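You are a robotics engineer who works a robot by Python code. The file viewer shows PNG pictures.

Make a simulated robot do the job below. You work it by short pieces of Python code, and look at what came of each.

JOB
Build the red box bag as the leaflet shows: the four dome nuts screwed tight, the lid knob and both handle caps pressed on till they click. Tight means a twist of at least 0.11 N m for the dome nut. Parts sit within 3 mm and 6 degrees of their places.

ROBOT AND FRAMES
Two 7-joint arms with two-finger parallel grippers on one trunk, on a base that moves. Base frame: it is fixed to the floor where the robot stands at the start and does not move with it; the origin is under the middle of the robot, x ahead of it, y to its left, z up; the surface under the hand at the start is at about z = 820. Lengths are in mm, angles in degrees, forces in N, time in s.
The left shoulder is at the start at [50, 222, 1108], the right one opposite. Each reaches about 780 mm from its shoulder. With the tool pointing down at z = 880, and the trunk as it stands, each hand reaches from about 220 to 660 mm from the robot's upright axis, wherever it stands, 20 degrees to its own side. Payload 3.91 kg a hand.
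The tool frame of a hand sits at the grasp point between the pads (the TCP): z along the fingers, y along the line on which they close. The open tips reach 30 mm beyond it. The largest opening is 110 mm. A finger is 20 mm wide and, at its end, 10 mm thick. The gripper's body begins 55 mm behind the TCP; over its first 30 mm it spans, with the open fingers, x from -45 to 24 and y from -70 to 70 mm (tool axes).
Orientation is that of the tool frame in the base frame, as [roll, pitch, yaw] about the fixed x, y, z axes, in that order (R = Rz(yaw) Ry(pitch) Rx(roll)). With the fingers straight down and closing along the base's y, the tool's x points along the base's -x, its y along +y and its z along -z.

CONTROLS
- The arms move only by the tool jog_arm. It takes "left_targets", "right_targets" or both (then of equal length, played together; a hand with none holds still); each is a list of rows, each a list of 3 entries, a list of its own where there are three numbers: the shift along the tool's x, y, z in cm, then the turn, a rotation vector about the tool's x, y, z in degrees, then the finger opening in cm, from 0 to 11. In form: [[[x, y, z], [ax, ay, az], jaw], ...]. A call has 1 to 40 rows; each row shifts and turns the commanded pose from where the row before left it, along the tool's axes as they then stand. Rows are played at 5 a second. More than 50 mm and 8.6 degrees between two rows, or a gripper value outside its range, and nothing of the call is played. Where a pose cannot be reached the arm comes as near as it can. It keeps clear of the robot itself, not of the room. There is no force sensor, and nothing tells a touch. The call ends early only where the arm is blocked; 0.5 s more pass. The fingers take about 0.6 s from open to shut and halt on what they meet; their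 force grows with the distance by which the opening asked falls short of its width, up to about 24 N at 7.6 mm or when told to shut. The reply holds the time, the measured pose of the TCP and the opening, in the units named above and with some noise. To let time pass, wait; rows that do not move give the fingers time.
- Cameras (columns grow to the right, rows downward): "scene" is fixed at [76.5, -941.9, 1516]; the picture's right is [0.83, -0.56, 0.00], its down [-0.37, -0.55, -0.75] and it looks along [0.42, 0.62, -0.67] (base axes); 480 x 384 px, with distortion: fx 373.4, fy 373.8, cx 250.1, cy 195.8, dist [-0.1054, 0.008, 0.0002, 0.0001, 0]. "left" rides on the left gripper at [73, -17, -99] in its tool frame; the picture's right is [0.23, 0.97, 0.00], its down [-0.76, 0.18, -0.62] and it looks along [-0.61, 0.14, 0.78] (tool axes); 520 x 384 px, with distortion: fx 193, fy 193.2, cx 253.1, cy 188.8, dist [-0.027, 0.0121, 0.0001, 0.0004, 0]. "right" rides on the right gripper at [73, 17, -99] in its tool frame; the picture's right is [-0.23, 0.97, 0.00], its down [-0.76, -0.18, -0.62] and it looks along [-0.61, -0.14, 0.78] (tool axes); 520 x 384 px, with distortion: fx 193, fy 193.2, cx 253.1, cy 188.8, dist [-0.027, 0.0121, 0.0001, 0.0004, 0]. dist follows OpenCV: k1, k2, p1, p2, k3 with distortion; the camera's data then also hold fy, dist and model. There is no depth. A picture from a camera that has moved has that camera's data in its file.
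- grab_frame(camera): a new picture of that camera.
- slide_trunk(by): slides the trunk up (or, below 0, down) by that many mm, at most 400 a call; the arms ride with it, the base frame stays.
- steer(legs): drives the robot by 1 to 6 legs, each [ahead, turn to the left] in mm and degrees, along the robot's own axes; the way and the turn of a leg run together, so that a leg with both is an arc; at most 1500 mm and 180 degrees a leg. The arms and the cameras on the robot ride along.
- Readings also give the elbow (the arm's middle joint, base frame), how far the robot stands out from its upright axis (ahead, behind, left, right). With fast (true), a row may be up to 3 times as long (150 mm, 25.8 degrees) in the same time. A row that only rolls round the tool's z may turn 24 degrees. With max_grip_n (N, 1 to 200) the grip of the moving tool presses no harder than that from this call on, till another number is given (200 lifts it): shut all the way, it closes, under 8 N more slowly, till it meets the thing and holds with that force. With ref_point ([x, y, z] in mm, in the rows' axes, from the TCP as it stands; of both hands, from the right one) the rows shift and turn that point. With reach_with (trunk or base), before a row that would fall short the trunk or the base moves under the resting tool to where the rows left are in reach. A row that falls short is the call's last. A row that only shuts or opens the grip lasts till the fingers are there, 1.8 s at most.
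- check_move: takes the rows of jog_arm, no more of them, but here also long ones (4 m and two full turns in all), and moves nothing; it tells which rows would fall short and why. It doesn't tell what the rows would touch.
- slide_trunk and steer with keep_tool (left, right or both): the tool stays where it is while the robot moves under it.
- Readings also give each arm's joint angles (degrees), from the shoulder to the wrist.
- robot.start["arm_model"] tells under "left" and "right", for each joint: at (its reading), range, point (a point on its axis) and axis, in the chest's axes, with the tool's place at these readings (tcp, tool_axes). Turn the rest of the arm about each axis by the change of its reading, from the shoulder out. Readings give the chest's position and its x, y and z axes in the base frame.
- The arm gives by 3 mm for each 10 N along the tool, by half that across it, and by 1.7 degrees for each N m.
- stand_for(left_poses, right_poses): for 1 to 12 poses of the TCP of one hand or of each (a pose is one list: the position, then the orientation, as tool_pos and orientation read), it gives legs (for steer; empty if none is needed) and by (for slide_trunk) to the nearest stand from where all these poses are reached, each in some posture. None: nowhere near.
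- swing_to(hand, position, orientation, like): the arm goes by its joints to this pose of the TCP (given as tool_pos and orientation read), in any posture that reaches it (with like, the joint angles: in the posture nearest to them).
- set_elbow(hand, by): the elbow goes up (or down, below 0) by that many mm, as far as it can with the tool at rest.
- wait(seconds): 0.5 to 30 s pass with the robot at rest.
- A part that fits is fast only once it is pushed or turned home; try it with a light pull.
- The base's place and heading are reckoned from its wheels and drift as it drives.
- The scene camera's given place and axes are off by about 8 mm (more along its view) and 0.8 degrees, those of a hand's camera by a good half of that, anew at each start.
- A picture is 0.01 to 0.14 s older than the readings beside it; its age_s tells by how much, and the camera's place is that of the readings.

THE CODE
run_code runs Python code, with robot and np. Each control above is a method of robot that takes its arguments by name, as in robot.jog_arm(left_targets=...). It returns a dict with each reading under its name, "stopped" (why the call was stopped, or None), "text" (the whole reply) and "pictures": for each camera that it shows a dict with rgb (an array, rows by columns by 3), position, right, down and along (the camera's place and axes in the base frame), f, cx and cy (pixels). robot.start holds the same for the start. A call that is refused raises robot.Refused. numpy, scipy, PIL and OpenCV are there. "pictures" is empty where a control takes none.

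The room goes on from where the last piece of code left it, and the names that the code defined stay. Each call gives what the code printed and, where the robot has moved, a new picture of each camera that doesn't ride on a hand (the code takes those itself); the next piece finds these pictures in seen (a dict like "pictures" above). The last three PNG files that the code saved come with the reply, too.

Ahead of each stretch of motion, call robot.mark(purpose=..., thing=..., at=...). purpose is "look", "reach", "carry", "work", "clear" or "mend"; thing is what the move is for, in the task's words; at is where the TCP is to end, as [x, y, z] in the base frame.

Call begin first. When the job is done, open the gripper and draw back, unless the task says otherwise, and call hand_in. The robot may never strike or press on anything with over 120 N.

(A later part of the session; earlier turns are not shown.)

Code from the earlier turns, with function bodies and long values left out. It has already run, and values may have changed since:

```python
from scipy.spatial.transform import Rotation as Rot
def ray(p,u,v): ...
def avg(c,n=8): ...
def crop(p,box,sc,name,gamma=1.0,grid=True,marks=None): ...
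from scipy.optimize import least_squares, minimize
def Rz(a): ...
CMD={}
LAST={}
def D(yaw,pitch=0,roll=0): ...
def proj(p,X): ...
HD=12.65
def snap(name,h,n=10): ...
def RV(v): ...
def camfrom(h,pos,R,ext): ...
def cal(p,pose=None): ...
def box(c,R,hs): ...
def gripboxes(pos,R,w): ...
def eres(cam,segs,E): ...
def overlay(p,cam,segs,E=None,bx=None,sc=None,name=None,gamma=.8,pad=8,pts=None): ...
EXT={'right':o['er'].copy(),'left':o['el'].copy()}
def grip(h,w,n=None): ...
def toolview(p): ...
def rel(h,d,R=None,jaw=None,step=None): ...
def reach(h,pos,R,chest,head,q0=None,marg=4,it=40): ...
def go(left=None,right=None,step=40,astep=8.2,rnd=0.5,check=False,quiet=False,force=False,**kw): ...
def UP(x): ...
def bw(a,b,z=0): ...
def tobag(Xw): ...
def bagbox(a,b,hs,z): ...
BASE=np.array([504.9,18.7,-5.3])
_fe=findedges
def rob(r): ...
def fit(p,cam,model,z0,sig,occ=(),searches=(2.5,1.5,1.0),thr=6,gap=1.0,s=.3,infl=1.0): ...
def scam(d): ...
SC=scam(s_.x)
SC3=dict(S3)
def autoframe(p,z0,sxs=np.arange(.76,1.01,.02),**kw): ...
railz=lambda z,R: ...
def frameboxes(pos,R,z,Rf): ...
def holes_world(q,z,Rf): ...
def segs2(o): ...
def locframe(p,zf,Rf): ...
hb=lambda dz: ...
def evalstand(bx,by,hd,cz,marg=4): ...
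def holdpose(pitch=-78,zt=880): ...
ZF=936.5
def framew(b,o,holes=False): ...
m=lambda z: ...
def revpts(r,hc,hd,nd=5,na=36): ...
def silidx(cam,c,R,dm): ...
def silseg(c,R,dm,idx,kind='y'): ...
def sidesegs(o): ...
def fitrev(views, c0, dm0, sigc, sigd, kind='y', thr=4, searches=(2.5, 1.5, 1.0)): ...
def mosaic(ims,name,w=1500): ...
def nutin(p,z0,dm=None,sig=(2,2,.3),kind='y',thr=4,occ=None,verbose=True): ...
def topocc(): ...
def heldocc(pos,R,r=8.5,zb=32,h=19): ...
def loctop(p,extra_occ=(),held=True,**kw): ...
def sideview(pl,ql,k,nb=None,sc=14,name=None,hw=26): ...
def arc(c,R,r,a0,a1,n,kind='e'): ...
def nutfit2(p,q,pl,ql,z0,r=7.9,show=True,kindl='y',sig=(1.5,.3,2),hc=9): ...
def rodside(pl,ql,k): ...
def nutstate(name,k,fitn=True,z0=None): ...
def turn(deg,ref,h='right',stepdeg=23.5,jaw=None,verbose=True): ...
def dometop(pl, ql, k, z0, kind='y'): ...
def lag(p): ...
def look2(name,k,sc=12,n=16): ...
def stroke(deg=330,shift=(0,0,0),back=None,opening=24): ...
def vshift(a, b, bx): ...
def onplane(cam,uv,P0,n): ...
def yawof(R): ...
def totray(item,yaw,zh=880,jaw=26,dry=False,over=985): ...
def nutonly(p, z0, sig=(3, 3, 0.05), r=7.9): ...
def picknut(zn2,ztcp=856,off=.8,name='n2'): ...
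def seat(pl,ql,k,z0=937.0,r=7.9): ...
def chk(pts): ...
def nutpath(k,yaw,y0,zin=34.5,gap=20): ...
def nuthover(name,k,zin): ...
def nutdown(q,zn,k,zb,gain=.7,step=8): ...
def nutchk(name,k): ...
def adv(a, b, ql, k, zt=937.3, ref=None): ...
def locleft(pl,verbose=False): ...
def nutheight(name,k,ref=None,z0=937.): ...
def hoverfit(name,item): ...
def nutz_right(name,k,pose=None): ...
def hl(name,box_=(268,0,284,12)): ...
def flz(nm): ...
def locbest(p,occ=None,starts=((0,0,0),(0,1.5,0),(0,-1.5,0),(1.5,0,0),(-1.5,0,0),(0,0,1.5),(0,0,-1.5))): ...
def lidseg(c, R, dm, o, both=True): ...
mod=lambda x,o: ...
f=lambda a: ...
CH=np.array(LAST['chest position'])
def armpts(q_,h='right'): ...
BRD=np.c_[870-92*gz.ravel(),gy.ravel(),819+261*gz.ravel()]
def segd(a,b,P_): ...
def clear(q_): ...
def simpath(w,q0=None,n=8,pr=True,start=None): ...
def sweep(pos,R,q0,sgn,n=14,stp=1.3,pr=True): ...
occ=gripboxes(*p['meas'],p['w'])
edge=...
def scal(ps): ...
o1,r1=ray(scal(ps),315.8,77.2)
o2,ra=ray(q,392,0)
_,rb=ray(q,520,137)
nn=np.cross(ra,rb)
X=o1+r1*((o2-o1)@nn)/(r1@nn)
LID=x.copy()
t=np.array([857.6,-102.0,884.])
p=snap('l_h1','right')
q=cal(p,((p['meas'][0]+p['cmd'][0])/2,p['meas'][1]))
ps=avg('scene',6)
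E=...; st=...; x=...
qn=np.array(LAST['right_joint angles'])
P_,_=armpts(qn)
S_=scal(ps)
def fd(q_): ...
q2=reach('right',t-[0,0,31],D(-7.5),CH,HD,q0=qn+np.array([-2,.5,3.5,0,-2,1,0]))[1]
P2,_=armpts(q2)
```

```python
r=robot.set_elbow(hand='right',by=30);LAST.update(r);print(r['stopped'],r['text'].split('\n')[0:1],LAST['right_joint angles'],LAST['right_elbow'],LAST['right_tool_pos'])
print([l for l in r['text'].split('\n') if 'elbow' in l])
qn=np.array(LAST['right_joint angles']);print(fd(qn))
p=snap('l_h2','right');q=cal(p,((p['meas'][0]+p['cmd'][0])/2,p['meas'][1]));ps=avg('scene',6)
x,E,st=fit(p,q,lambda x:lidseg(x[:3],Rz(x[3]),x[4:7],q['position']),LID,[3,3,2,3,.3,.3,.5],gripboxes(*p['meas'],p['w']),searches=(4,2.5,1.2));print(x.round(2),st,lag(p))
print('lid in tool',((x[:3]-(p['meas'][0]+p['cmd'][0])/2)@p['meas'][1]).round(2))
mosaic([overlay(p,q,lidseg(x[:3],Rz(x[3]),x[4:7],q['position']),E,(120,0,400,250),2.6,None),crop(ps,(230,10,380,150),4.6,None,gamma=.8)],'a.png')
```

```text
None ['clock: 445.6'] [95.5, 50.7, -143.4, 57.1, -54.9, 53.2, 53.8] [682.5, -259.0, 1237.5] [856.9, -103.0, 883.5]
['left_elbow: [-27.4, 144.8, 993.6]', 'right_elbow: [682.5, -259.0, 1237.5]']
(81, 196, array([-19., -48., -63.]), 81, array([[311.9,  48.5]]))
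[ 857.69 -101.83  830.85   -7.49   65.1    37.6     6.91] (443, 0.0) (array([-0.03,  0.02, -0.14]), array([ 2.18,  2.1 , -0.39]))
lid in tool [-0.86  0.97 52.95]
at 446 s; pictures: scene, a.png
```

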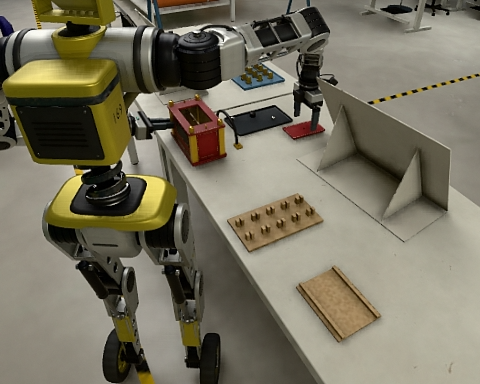

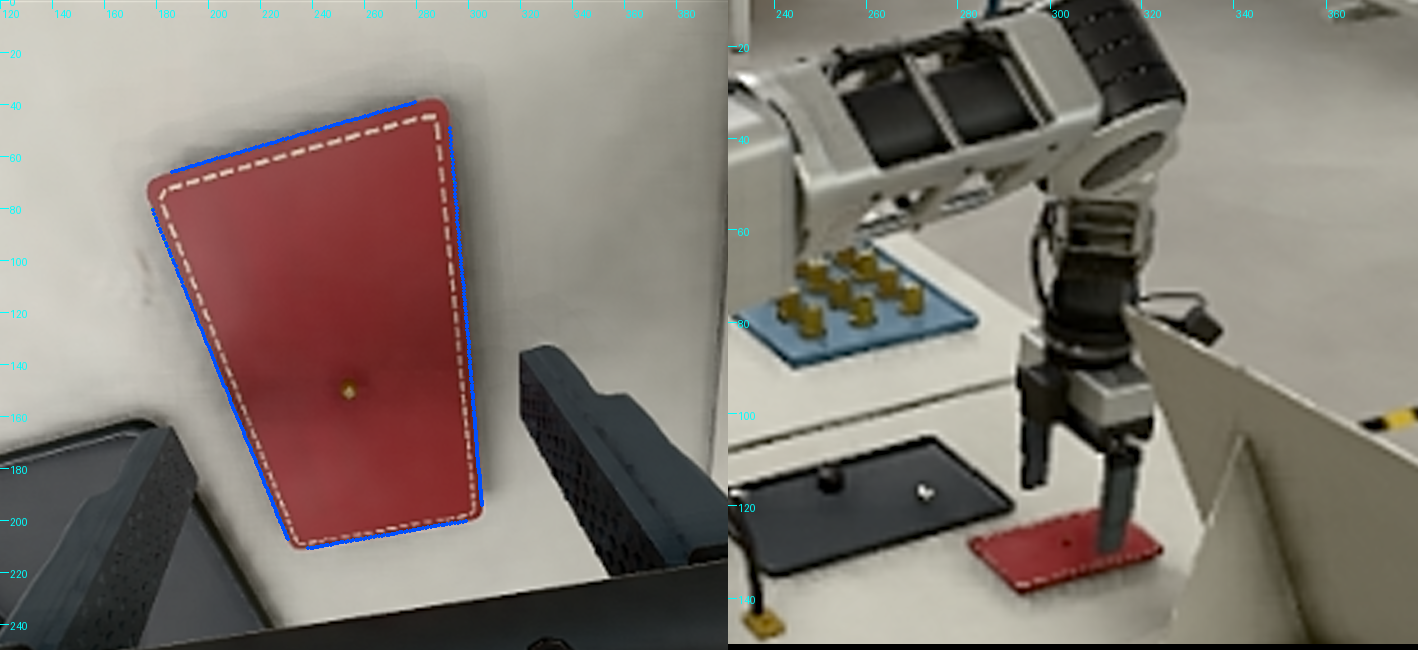

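```python
Rc=CMD['right'][1];tg=CMD['right'][0]+Rc@[-.2,1.0,31.0];print(tg)
go(right=[(tg+[0,0,12],None,88),(tg,None,86)],step=12,rnd=0)
qn=np.array(LAST['right_joint angles']);print(fd(qn))
def lidin(name,x0=None,fixw=False):
    p=snap(name,'right');q=toolview(p);R_=lambda x:RV(x[3:6])@np.diag([1.,-1,-1])
    m=lambda x:lidseg(x[:3],R_(x),[65.1,x[6],6],q['position'])
    x0=np.array([0,0,22,0,0,0,37.6]) if x0 is None else np.array(x0,float)
    x,E,st=fit(p,q,m,x0,[3,3,3,1,1,2,.3 if fixw else 4],gripboxes(np.zeros(3),np.eye(3),p['w']),searches=(7,4,2.5,1.2))
    print(name,'lid in tool',x.round(2),st,'w',p['w']);return p,x,overlay(p,q,m(x),E,(120,0,400,250),2.6,None)
p,xl,I1=lidin('l_o',fixw=True)
ps=avg('scene',4)
mosaic([I1,crop(ps,(230,10,380,150),4.6,None,gamma=.8)],'a.png')
```

```text
[ 857.27 -102.97  853.  ]
right at [ 857.75 -102.11  853.86] rpy [179.98   0.13  -7.59] err [0.48 0.85 0.86] aerr [-0.0, 0.13, -0.09] w 86.0 q [88.4, 50.3, -137.3, 53.4, -56.9, 52.4, 53.2]
t 446.8 chest [176.9, -197.1, 1230.4] stopped: None
(66, 196, array([-10., -40., -45.]), 61, array([[310.8,  56. ]]))
l_o lid in tool [ 0.25 -0.1  22.76  0.29  0.14 -0.12 37.58] (439, 0.09) w 86.0
at 447 s; pictures: scene, a.png
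```

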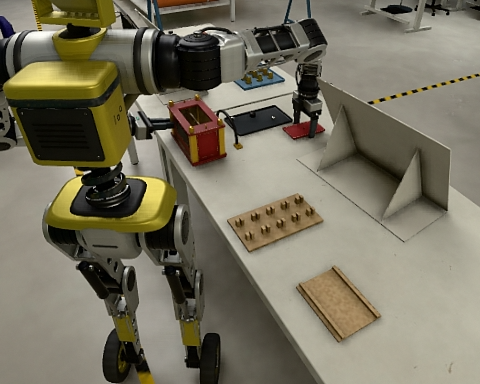

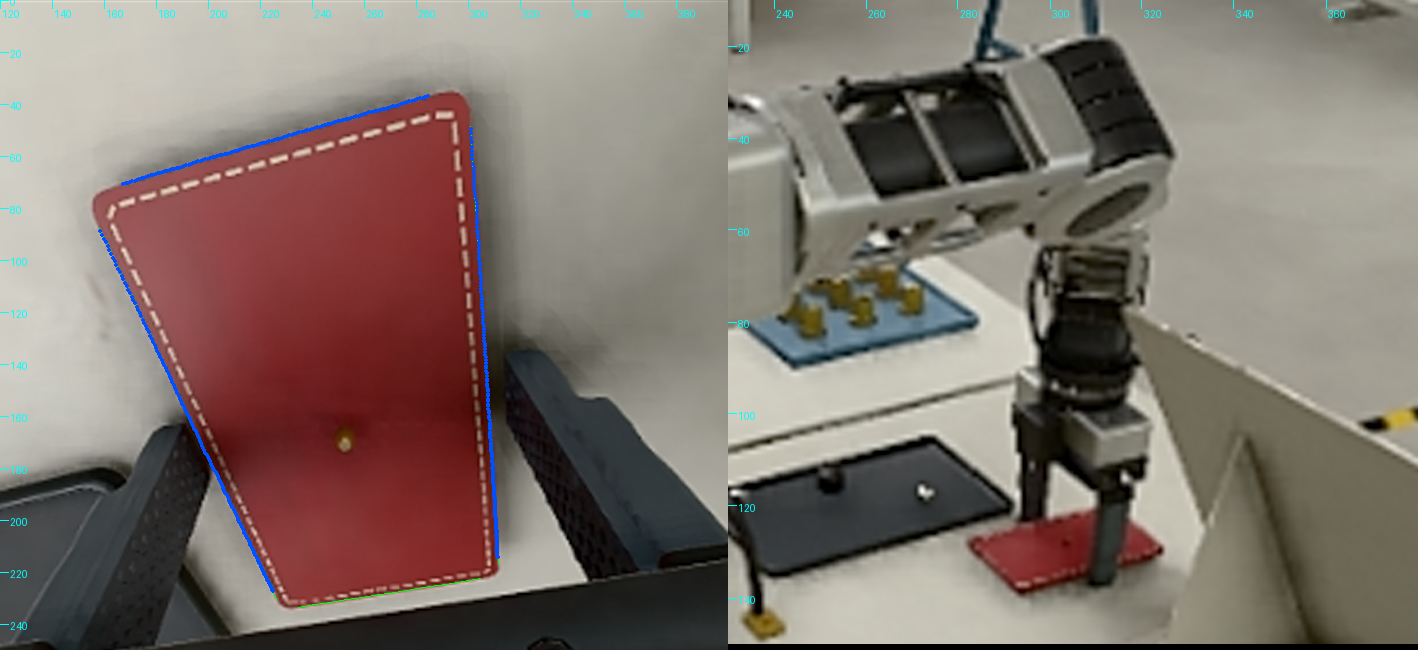

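```python
grip('right',0,5)
qn=np.array(LAST['right_joint angles']);print(fd(qn))
p,xl,I1=lidin('l_s',xl)
mosaic([I1],'a.png')
```

```text
right at [ 857.66 -102.15  854.07] rpy [-179.98    0.13   -7.58] err [0.39 0.81 1.07] aerr [0.04, 0.13, -0.08] w 74.6 q [88.5, 50.3, -137.3, 53.5, -56.9, 52.4, 53.2]
t 447.9 chest [176.9, -197.1, 1230.4] stopped: None
(67, 196, array([-10., -40., -46.]), 62, array([[310.7,  55.8]]))
l_s lid in tool [ 0.22  0.09 22.93  0.43  0.05 -0.09 36.82] (367, 0.0) w 74.6
at 448 s; pictures: scene, a.png
```

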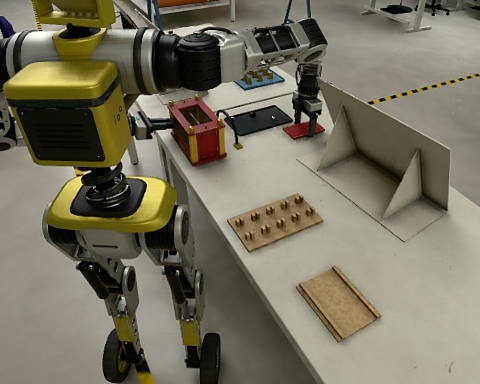

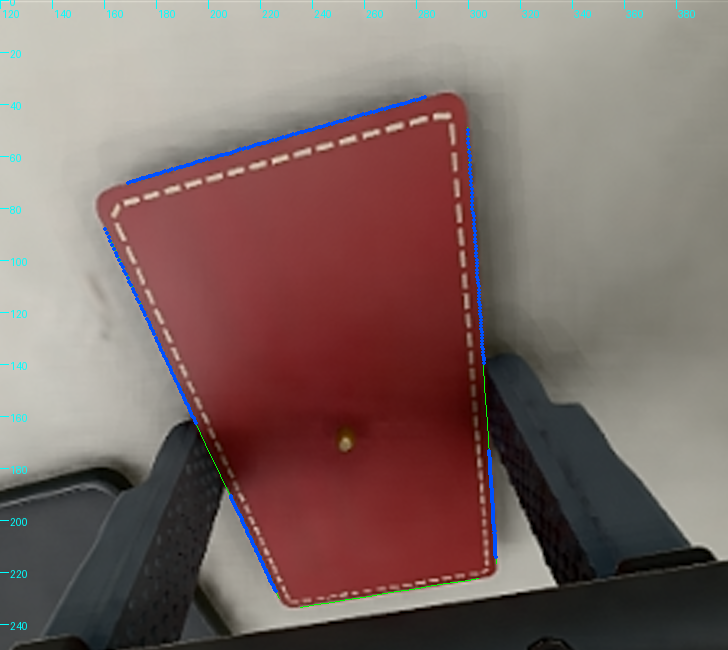

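```python
robot.mark(purpose='carry',thing='lid',at=bw(0,0,966).round(1).tolist())
go(right=[rel('right',[0,0,5]),rel('right',[-2,1,26])],step=10,rnd=0)
qn=np.array(LAST['right_joint angles']);print(fd(qn))
p,xl,I1=lidin('l_up',xl)
mosaic([I1],'a.png')
```

```text
right at [ 856.35 -102.46  879.  ] rpy [-179.97    0.07   -7.57] err [ 1.08 -0.5   0.  ] aerr [0.04, 0.07, -0.07] w 74.3 q [92.0, 53.7, -134.4, 58.2, -62.9, 55.5, 56.7]
t 448.9 chest [175.7, -195.8, 1232.4] stopped: None
(78, 196, array([-16., -39., -58.]), 72, array([[313. ,  51.3]]))
l_up lid in tool [ 0.17  0.2  22.98  1.02  0.12 -0.05 36.63] (369, 0.1) w 74.3
at 449 s; pictures: scene, a.png
```

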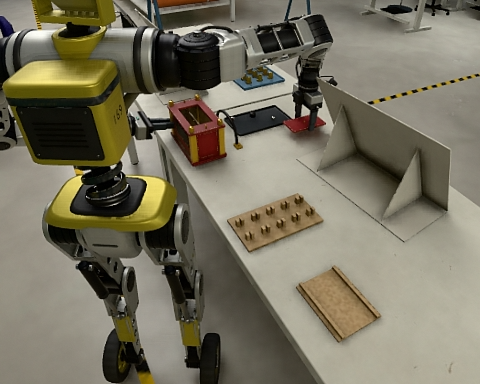

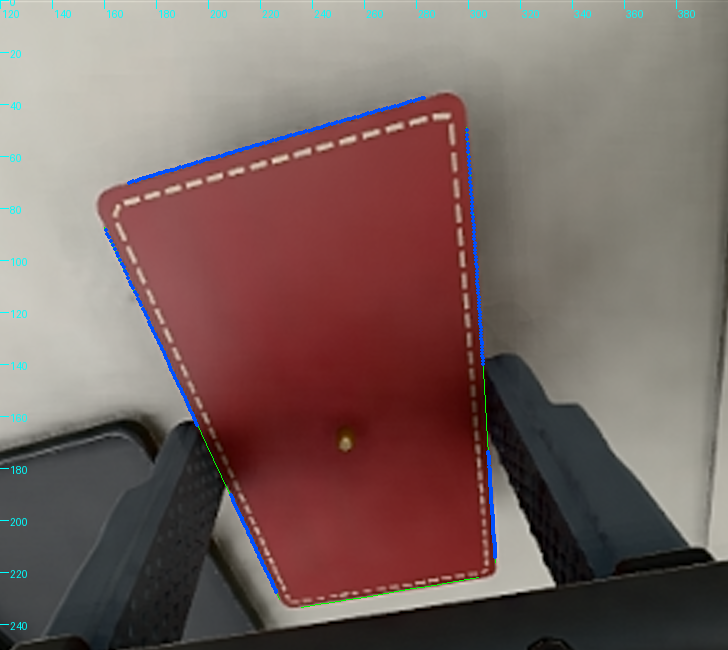

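```python
BRD=BRD+[-3,15,-1.5]
tb=bw(0,0,1002)
w=[(np.array([848,-93,925.]),D(-4),None,22),(np.array([790,-55,985.]),D(15),None,34),(np.array([650,-5,1012.]),D(52),None,36),(bw(25,0,1010),D(82),None,30),(tb,D(84.55),None,14)]
simpath(w)
go(right=w)
p,xl,I1=lidin('l_h3',xl)
def lidocc(pos,R,xl): return [box(pos+R@(xl[:3]+[0,0,6]),R,[67,39,6.5])]
pos0=(p['cmd'][0]+p['meas'][0]+p['read'][0])/3
sc,q=locbest(p,lidocc(pos0,p['meas'][1],xl))
print(sc,'pose-cmd',(q['pose'][0]-p['cmd'][0]).round(2),np.degrees(Rot.from_matrix(q['pose'][1]@p['cmd'][1].T).as_rotvec()).round(2),'bag',tobag(q['pose'][0]).round(2),lag(p))
pl=snap('l_h3L','left');ql=locleft(pl)
mosaic([overlay(p,q,q['sg'],q['E'],(100,0,420,250),2.3,None),overlay(pl,ql,ql['sg'],ql['E'],(180,0,520,150),4,None)],'a.png')
```

```text
[848. -93. 925.] 0.0 [ 100.   56. -135.   64.  -66.   60.   57.] [ 682. -286. 1251.] (196, 101, 123) 74
[790. -55. 985.] 0.2 [ 112.   57. -136.   81.  -73.   66.   54.] [ 677. -297. 1286.] (229, 157, 160) 107
[ 650.   -5. 1012.] 0.0 [ 117.   51. -132.  105.  -78.   67.   47.] [ 671. -271. 1313.] (256, 226, 244) 164
[ 530.   16. 1010.] 0.0 [ 115.   39. -127.  117.  -81.   63.   42.] [ 657. -211. 1326.] (274, 269, 337) 231
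[ 505.   18. 1002.] 0.0 [ 114.   35. -126.  119.  -82.   62.   45.] [ 651. -192. 1325.] (277, 275, 357) 270
right at [ 504.27   19.5  1002.81] rpy [-179.79   -0.04   84.46] err [-0.53  1.1   0.81] aerr [0.06, 0.21, -0.09] w 74.3 q [105.9, 38.9, -116.7, 119.1, -86.8, 69.5, 45.8]
t 452.8 chest [176.2, -196.3, 1234.8] stopped: None
l_h3 lid in tool [-2.37 -1.1  22.89 -0.04 -0.43 -0.12 35.77] (382, 0.08) w 74.3
48 pose-cmd [-0.19 -1.69  2.  ] [0.07 0.2  0.43] bag [[  -0.03   -1.7  1004.  ]] (array([ 0.06,  0.21, -0.09]), array([-0.53,  1.1 ,  0.81]))
at 453 s; pictures: scene, a.png
```

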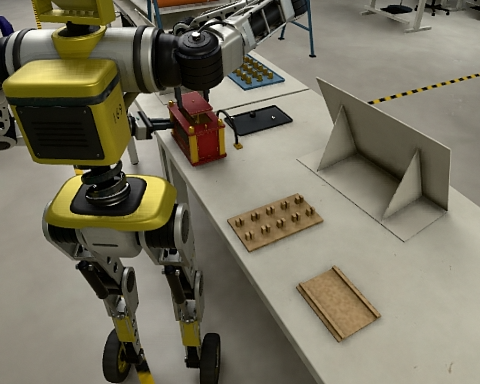

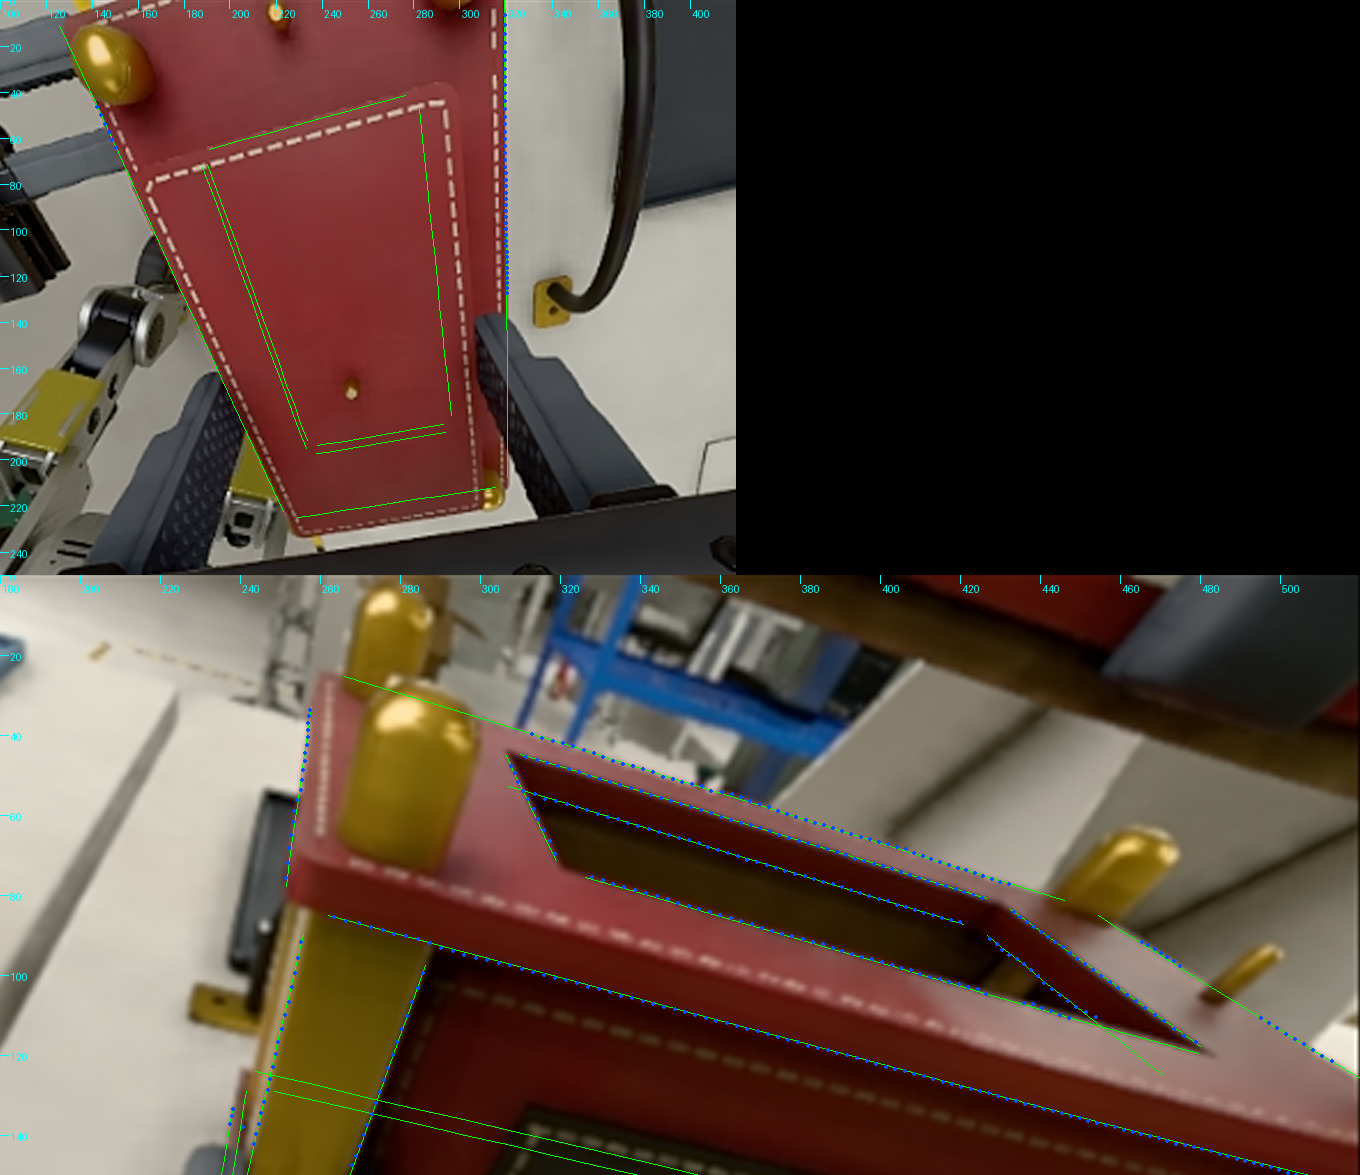

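```python
xl=np.array([0.17,0.2,22.98,.4,.1,-.05,36.7])
go(right=[(bw(0,.3,988),D(84.55),None),(bw(0,.3,976.5),D(84.55),None)],step=13,rnd=0)
p=snap('l_h4','right',14);pl=snap('l_h4L','left',14);ql=locleft(pl,True);print(lag(p))
mosaic([crop(p,(100,0,420,250),2.3,None,gamma=.8),overlay(pl,ql,[],None,(240,0,520,140),5.3,None,gamma=.65)],'a.png')
```

```text
right at [504.24  19.84 976.56] rpy [-179.84   -0.07   84.44] err [-0.59  1.15  0.06] aerr [0.09, 0.16, -0.11] w 74.3 q [102.6, 38.1, -118.3, 118.0, -90.5, 67.2, 46.6]
t 453.8 chest [176.2, -196.4, 1234.8] stopped: None
loc left pose-cmd [-2.05  2.59 -0.18] [0.1  0.36 0.25] n 492 med 0.12 bias 0.09 sd [0.13 0.05 0.06 0.02 0.03 0.04 0.03]
(array([ 0.09,  0.16, -0.11]), array([-0.59,  1.15,  0.06]))
at 454 s; pictures: scene, a.png
```

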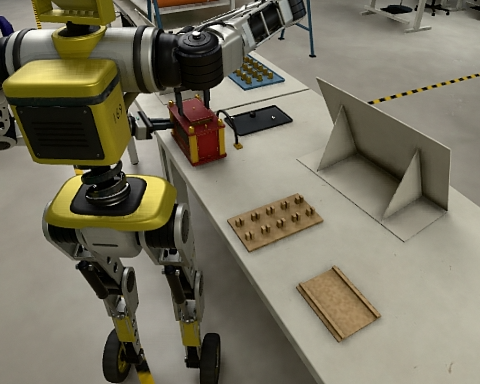

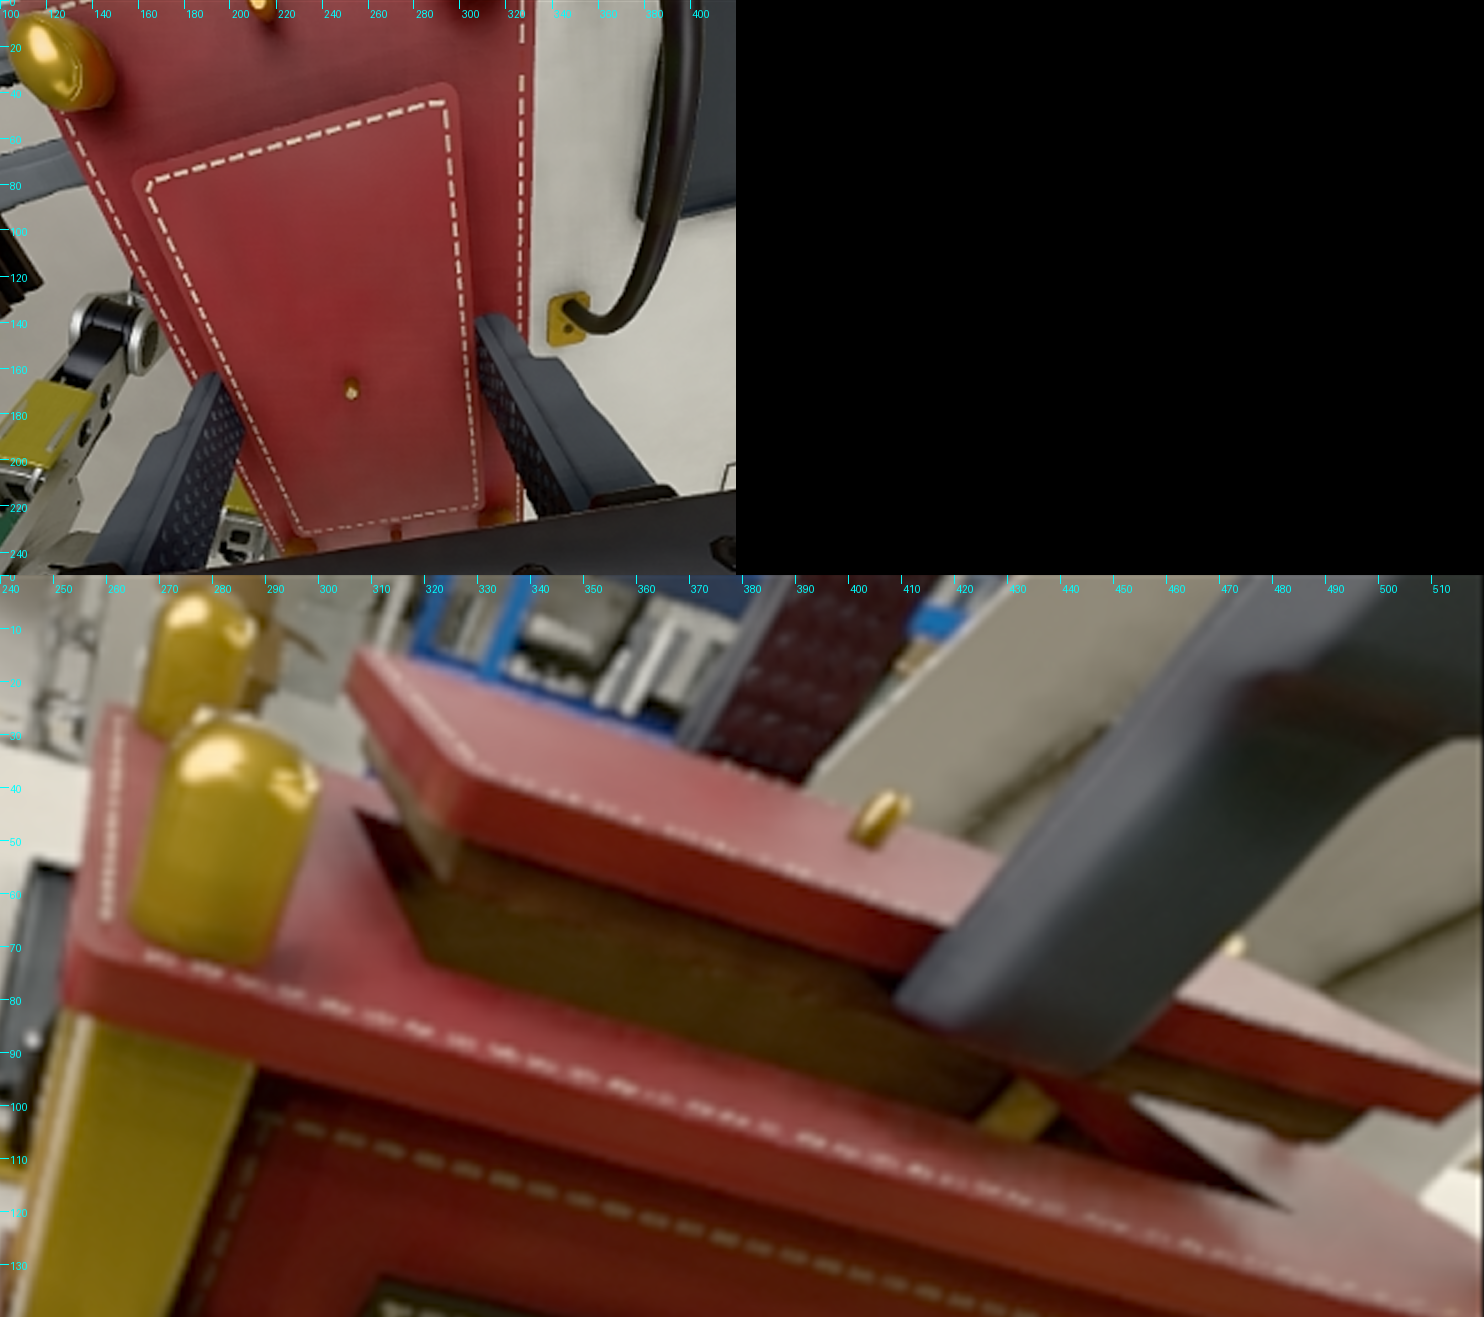

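```python
camR=EXT['right'];tv=toolview(p);co=np.array(tv['position'])
def lidpose(x):
    pos=p['cmd'][0]+x[:3];R=RV(x[3:6])@p['cmd'][1];s_=x[6]
    c=pos+R@(co+(xl[:3]-co)*s_);Rl=R@RV(xl[3:6])@np.diag([1.,-1,-1]);return pos,R,c,Rl
def lidside(x):
    pos,R,c,Rl=lidpose(x);hx,hy=65.05*x[6],36.55*x[6];th,px,py,ph=x[7:11];L=lambda *a:c+Rl@np.array(a,float)
    # local x = bag +y, local y = bag -x (towards the left camera)
    return [(L(hx-6,hy,-th),L(-hx+6,hy,-th),'r'),(L(hx-6,hy,0),L(-hx+6,hy,0),'e'),(L(hx-6,-hy,0),L(-hx+6,-hy,0),'r'),(L(-hx,hy-6,0),L(-hx,-hy+6,0),'r'),(L(hx,hy-6,-th),L(hx,-hy+6,-th),'r'),
            (L(px,py-4,-th-ph),L(px,-py+20,-th-ph),'e'),(L(-px+2,py,-th-ph),L(-px+25,py,-th-ph),'e'),(L(px,py,-th-1.5),L(px,py,-th-ph+.5),'e'),(L(-px,py,-th-1.5),L(-px,py,-th-ph+.5),'e')]
def rsegs(x):
    cam=camfrom('right',*lidpose(x)[:2],EXT['right']);return cam,[s_ for s_ in framew(BASE,cam['position']) if abs(tobag((s_[0]+s_[1])/2)[0,0])>50]
x0=np.array([0,0,0,.05,.1,-.1,1.014,5,61,33,5]);sg0=np.array([2,2,2,.3,.3,.4,.008,1,2,2,1]);x=x0.copy()
for se in (4,2.5,1.5,1.0):
    pos,R,c,Rl=lidpose(x);fo=gripboxes(pos,R,p['w'])
    EL=_fe(pl,ql,lidside(x),fo+topocc(),se,4,1.5,1.0)
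    cam,sgs=rsegs(x);ER=_fe(p,cam,sgs,fo+topocc()+[box(c-[0,0,4],Rl,[67,38.5,4])],se,5,2,1.5)
    f=lambda x:np.r_[eres(ql,lidside(x),EL),eres(rsegs(x)[0],sgs,ER)]
    x=least_squares(lambda x:np.r_[rob(f(x)/.4),(x-x0)/sg0],x).x
pos,R,c,Rl=lidpose(x);print(x.round(3),len(EL),len(ER),np.median(np.abs(f(x))).round(2))
print('lid top in bag',tobag(c).round(2),'rot',np.degrees(Rot.from_matrix(Rl@Rz(BASE[2]+90).T).as_rotvec()).round(2))
XL=x.copy()
mosaic([overlay(p,rsegs(x)[0],sgs,ER,(100,0,420,250),2.3,None),overlay(pl,ql,lidside(x),EL,(240,0,520,140),5.3,None,gamma=.65)],'a.png')
```

```text
[ 0.06  3.07  2.24 -0.08 -0.05  0.35  1.01  4.96 61.06 31.25  5.71] 296 117 0.09
lid top in bag [[ -0.22   2.53 954.13]] rot [0.06 0.33 0.4 ]
at 454 s; pictures: a.png
```

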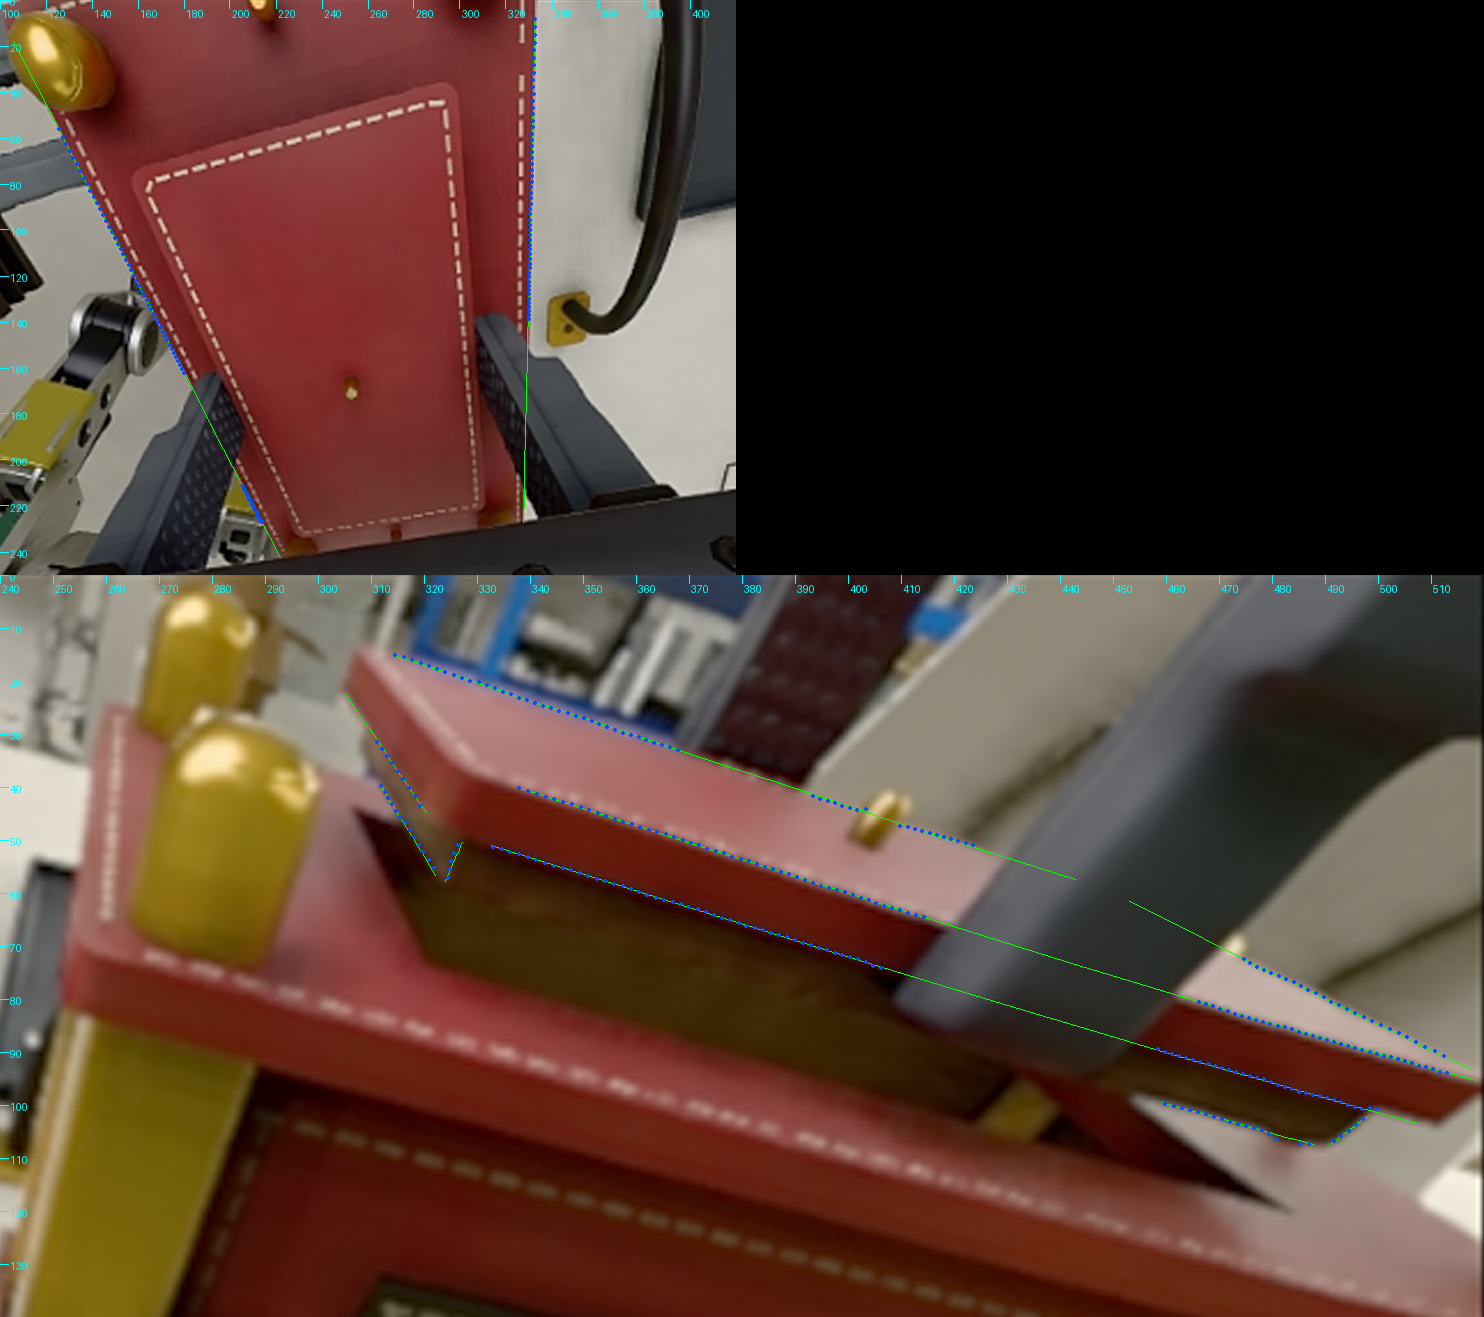

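```python
def lidfit(name,x0=None):
    global p,pl,ql,XL
    p=snap(name,'right',14);pl=snap(name+'L','left',14);ql=locleft(pl)
    x0=np.r_[XL[:3]*.6,XL[3:]] if x0 is None else np.array(x0);sg0=np.array([2,2,2,.3,.3,.4,.001,.05,.1,.1,.1]);x=x0.copy()
    for se in (4,2.5,1.5,1.0):
        pos,R,c,Rl=lidpose(x);fo=gripboxes(pos,R,p['w']);below=[bagbox(0,0,[57,102,3],ZF-3.5)]
        EL=_fe(pl,ql,lidside(x),fo+topocc()+below,se,4,1.5,.5)
        cam,sgs=rsegs(x);ER=_fe(p,cam,sgs,fo+topocc()+[box(c-[0,0,4],Rl,[67,38.5,4])],se,5,2,1.5)
        f=lambda x:np.r_[eres(ql,lidside(x),EL),eres(rsegs(x)[0],sgs,ER)]
        x=least_squares(lambda x:np.r_[rob(f(x)/.4),(x-x0)/sg0],x).x
    pos,R,c,Rl=lidpose(x);print(x[:6].round(2),len(EL),len(ER),np.median(np.abs(f(x))).round(2),lag(p))
    print('lid top in bag',tobag(c).round(2),'rot',np.degrees(Rot.from_matrix(Rl@Rz(BASE[2]+90).T).as_rotvec()).round(2))
    mosaic([overlay(p,rsegs(x)[0],sgs,ER,(100,0,420,250),2.3,None),overlay(pl,ql,lidside(x),EL,(240,0,520,140),5.3,None,gamma=.65)],'a.png');XL=x;return c
d=Rz(BASE[2])@[.15,-2.1,-5.0];c0=CMD['right'][0].copy()
go(right=[(c0+[d[0],d[1],d[2]*.5],D(84.25),None),(c0+d,D(84.25),None)],step=8,rnd=0)
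cl=lidfit('l_h5')
```

```text
right at [504.14  18.81 973.83] rpy [-179.7    -0.13   84.54] err [-0.64  2.22  2.33] aerr [0.15, 0.29, 0.29] w 74.3 q [102.1, 38.3, -118.7, 118.3, -91.3, 66.8, 47.0]
t 454.5 chest [176.2, -196.4, 1234.8] stopped: None
[-1.29  2.43  2.88 -0.08 -0.86  0.61] 296 123 0.18 (array([0.15, 0.29, 0.29]), array([-0.64,  2.22,  2.33]))
lid top in bag [[ -0.94   0.02 950.31]] rot [ 0.06 -0.47  0.36]
at 454 s; pictures: scene, a.png
```

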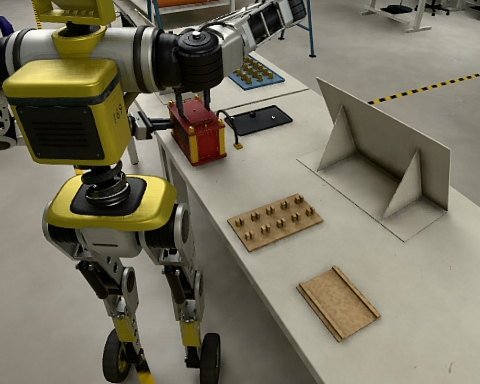

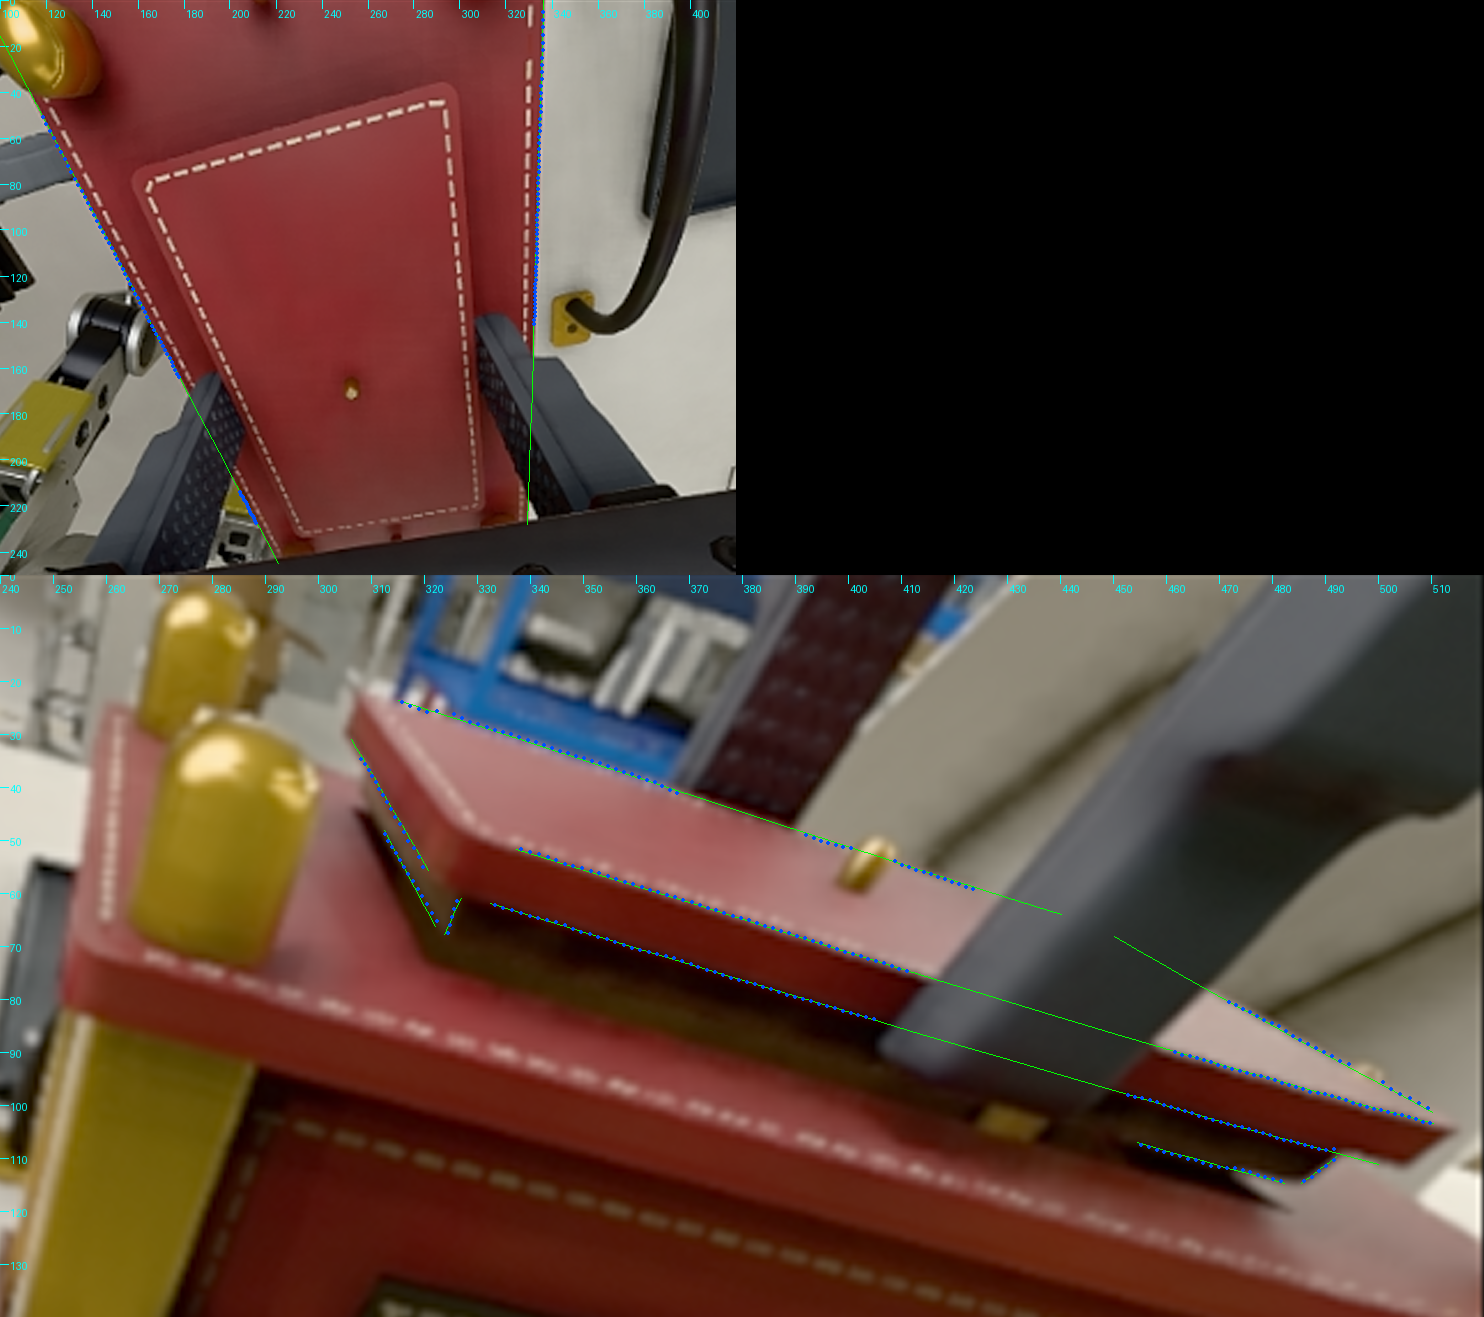

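```python
d=Rz(BASE[2])@[.4,0,-8.0];c0=CMD['right'][0].copy()
go(right=[(c0+[d[0],d[1],-2.5],None,None),(c0+d,None,None)],step=3,rnd=0)
cl=lidfit('l_in')
```

```text
right at [505.64  16.56 966.24] rpy [179.95  -0.03  84.4 ] err [0.47 0.   2.74] aerr [0.03, -0.05, 0.15] w 74.3 q [101.2, 38.0, -119.1, 117.9, -92.4, 66.3, 47.2]
t 455.6 chest [176.0, -196.6, 1234.9] stopped: None
[-2.34  8.64  4.33 -0.91 -2.54  1.06] 92 71 0.31 (array([ 0.03, -0.05,  0.15]), array([0.47, 0.  , 2.74]))
lid top in bag [[ -1.5    5.39 943.08]] rot [-0.77 -2.15  0.81]
at 456 s; pictures: scene, a.png
```

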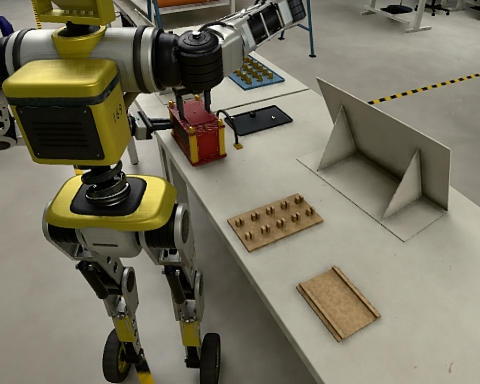

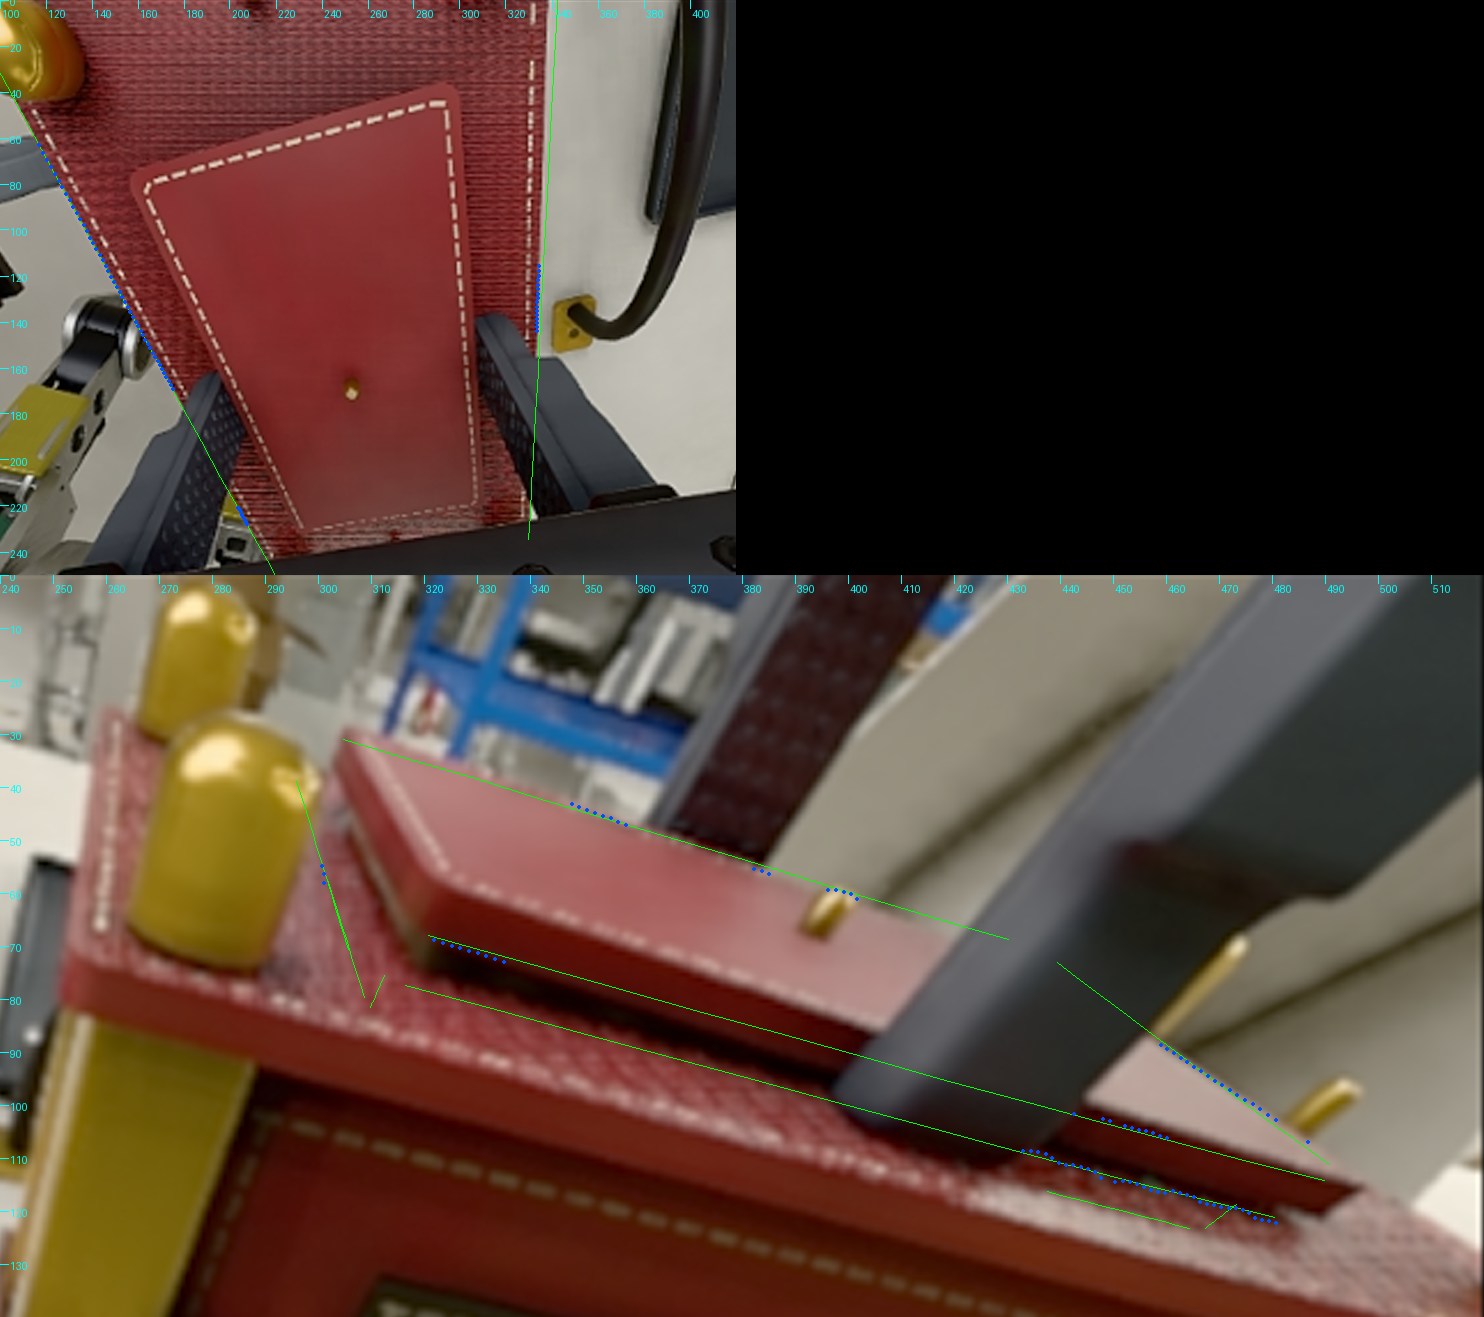

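```python
robot.mark(purpose='clear',thing='lid',at=bw(0,0,1000).round(1).tolist())
grip('right',84)
go(right=[rel('right',[0,0,10]),rel('right',[0,0,36])],step=14,rnd=0)
p=snap('l_rel','right',14);pl=snap('l_relL','left',14)
mosaic([crop(p,(100,0,420,250),2.3,None,gamma=.8),crop(pl,(240,0,520,140),5.3,None,gamma=.65)],'a.png')
```

```text
right at [505.51  16.81 965.99] rpy [179.94   0.    84.36] err [0.34 0.25 2.49] aerr [-0.01, -0.06, 0.11] w 84.3 q [101.9, 37.6, -120.0, 117.8, -92.0, 65.7, 47.3]
t 456.1 chest [175.9, -196.5, 1235.0] stopped: None
right at [ 505.42   17.72 1001.25] rpy [179.97  -0.03  84.49] err [0.24 1.16 1.75] aerr [0.03, -0.03, 0.24] w 84.3 q [105.8, 39.2, -117.0, 119.5, -87.3, 69.4, 46.0]
t 457.1 chest [176.1, -196.5, 1234.9] stopped: None
at 457 s; pictures: scene, a.png
```

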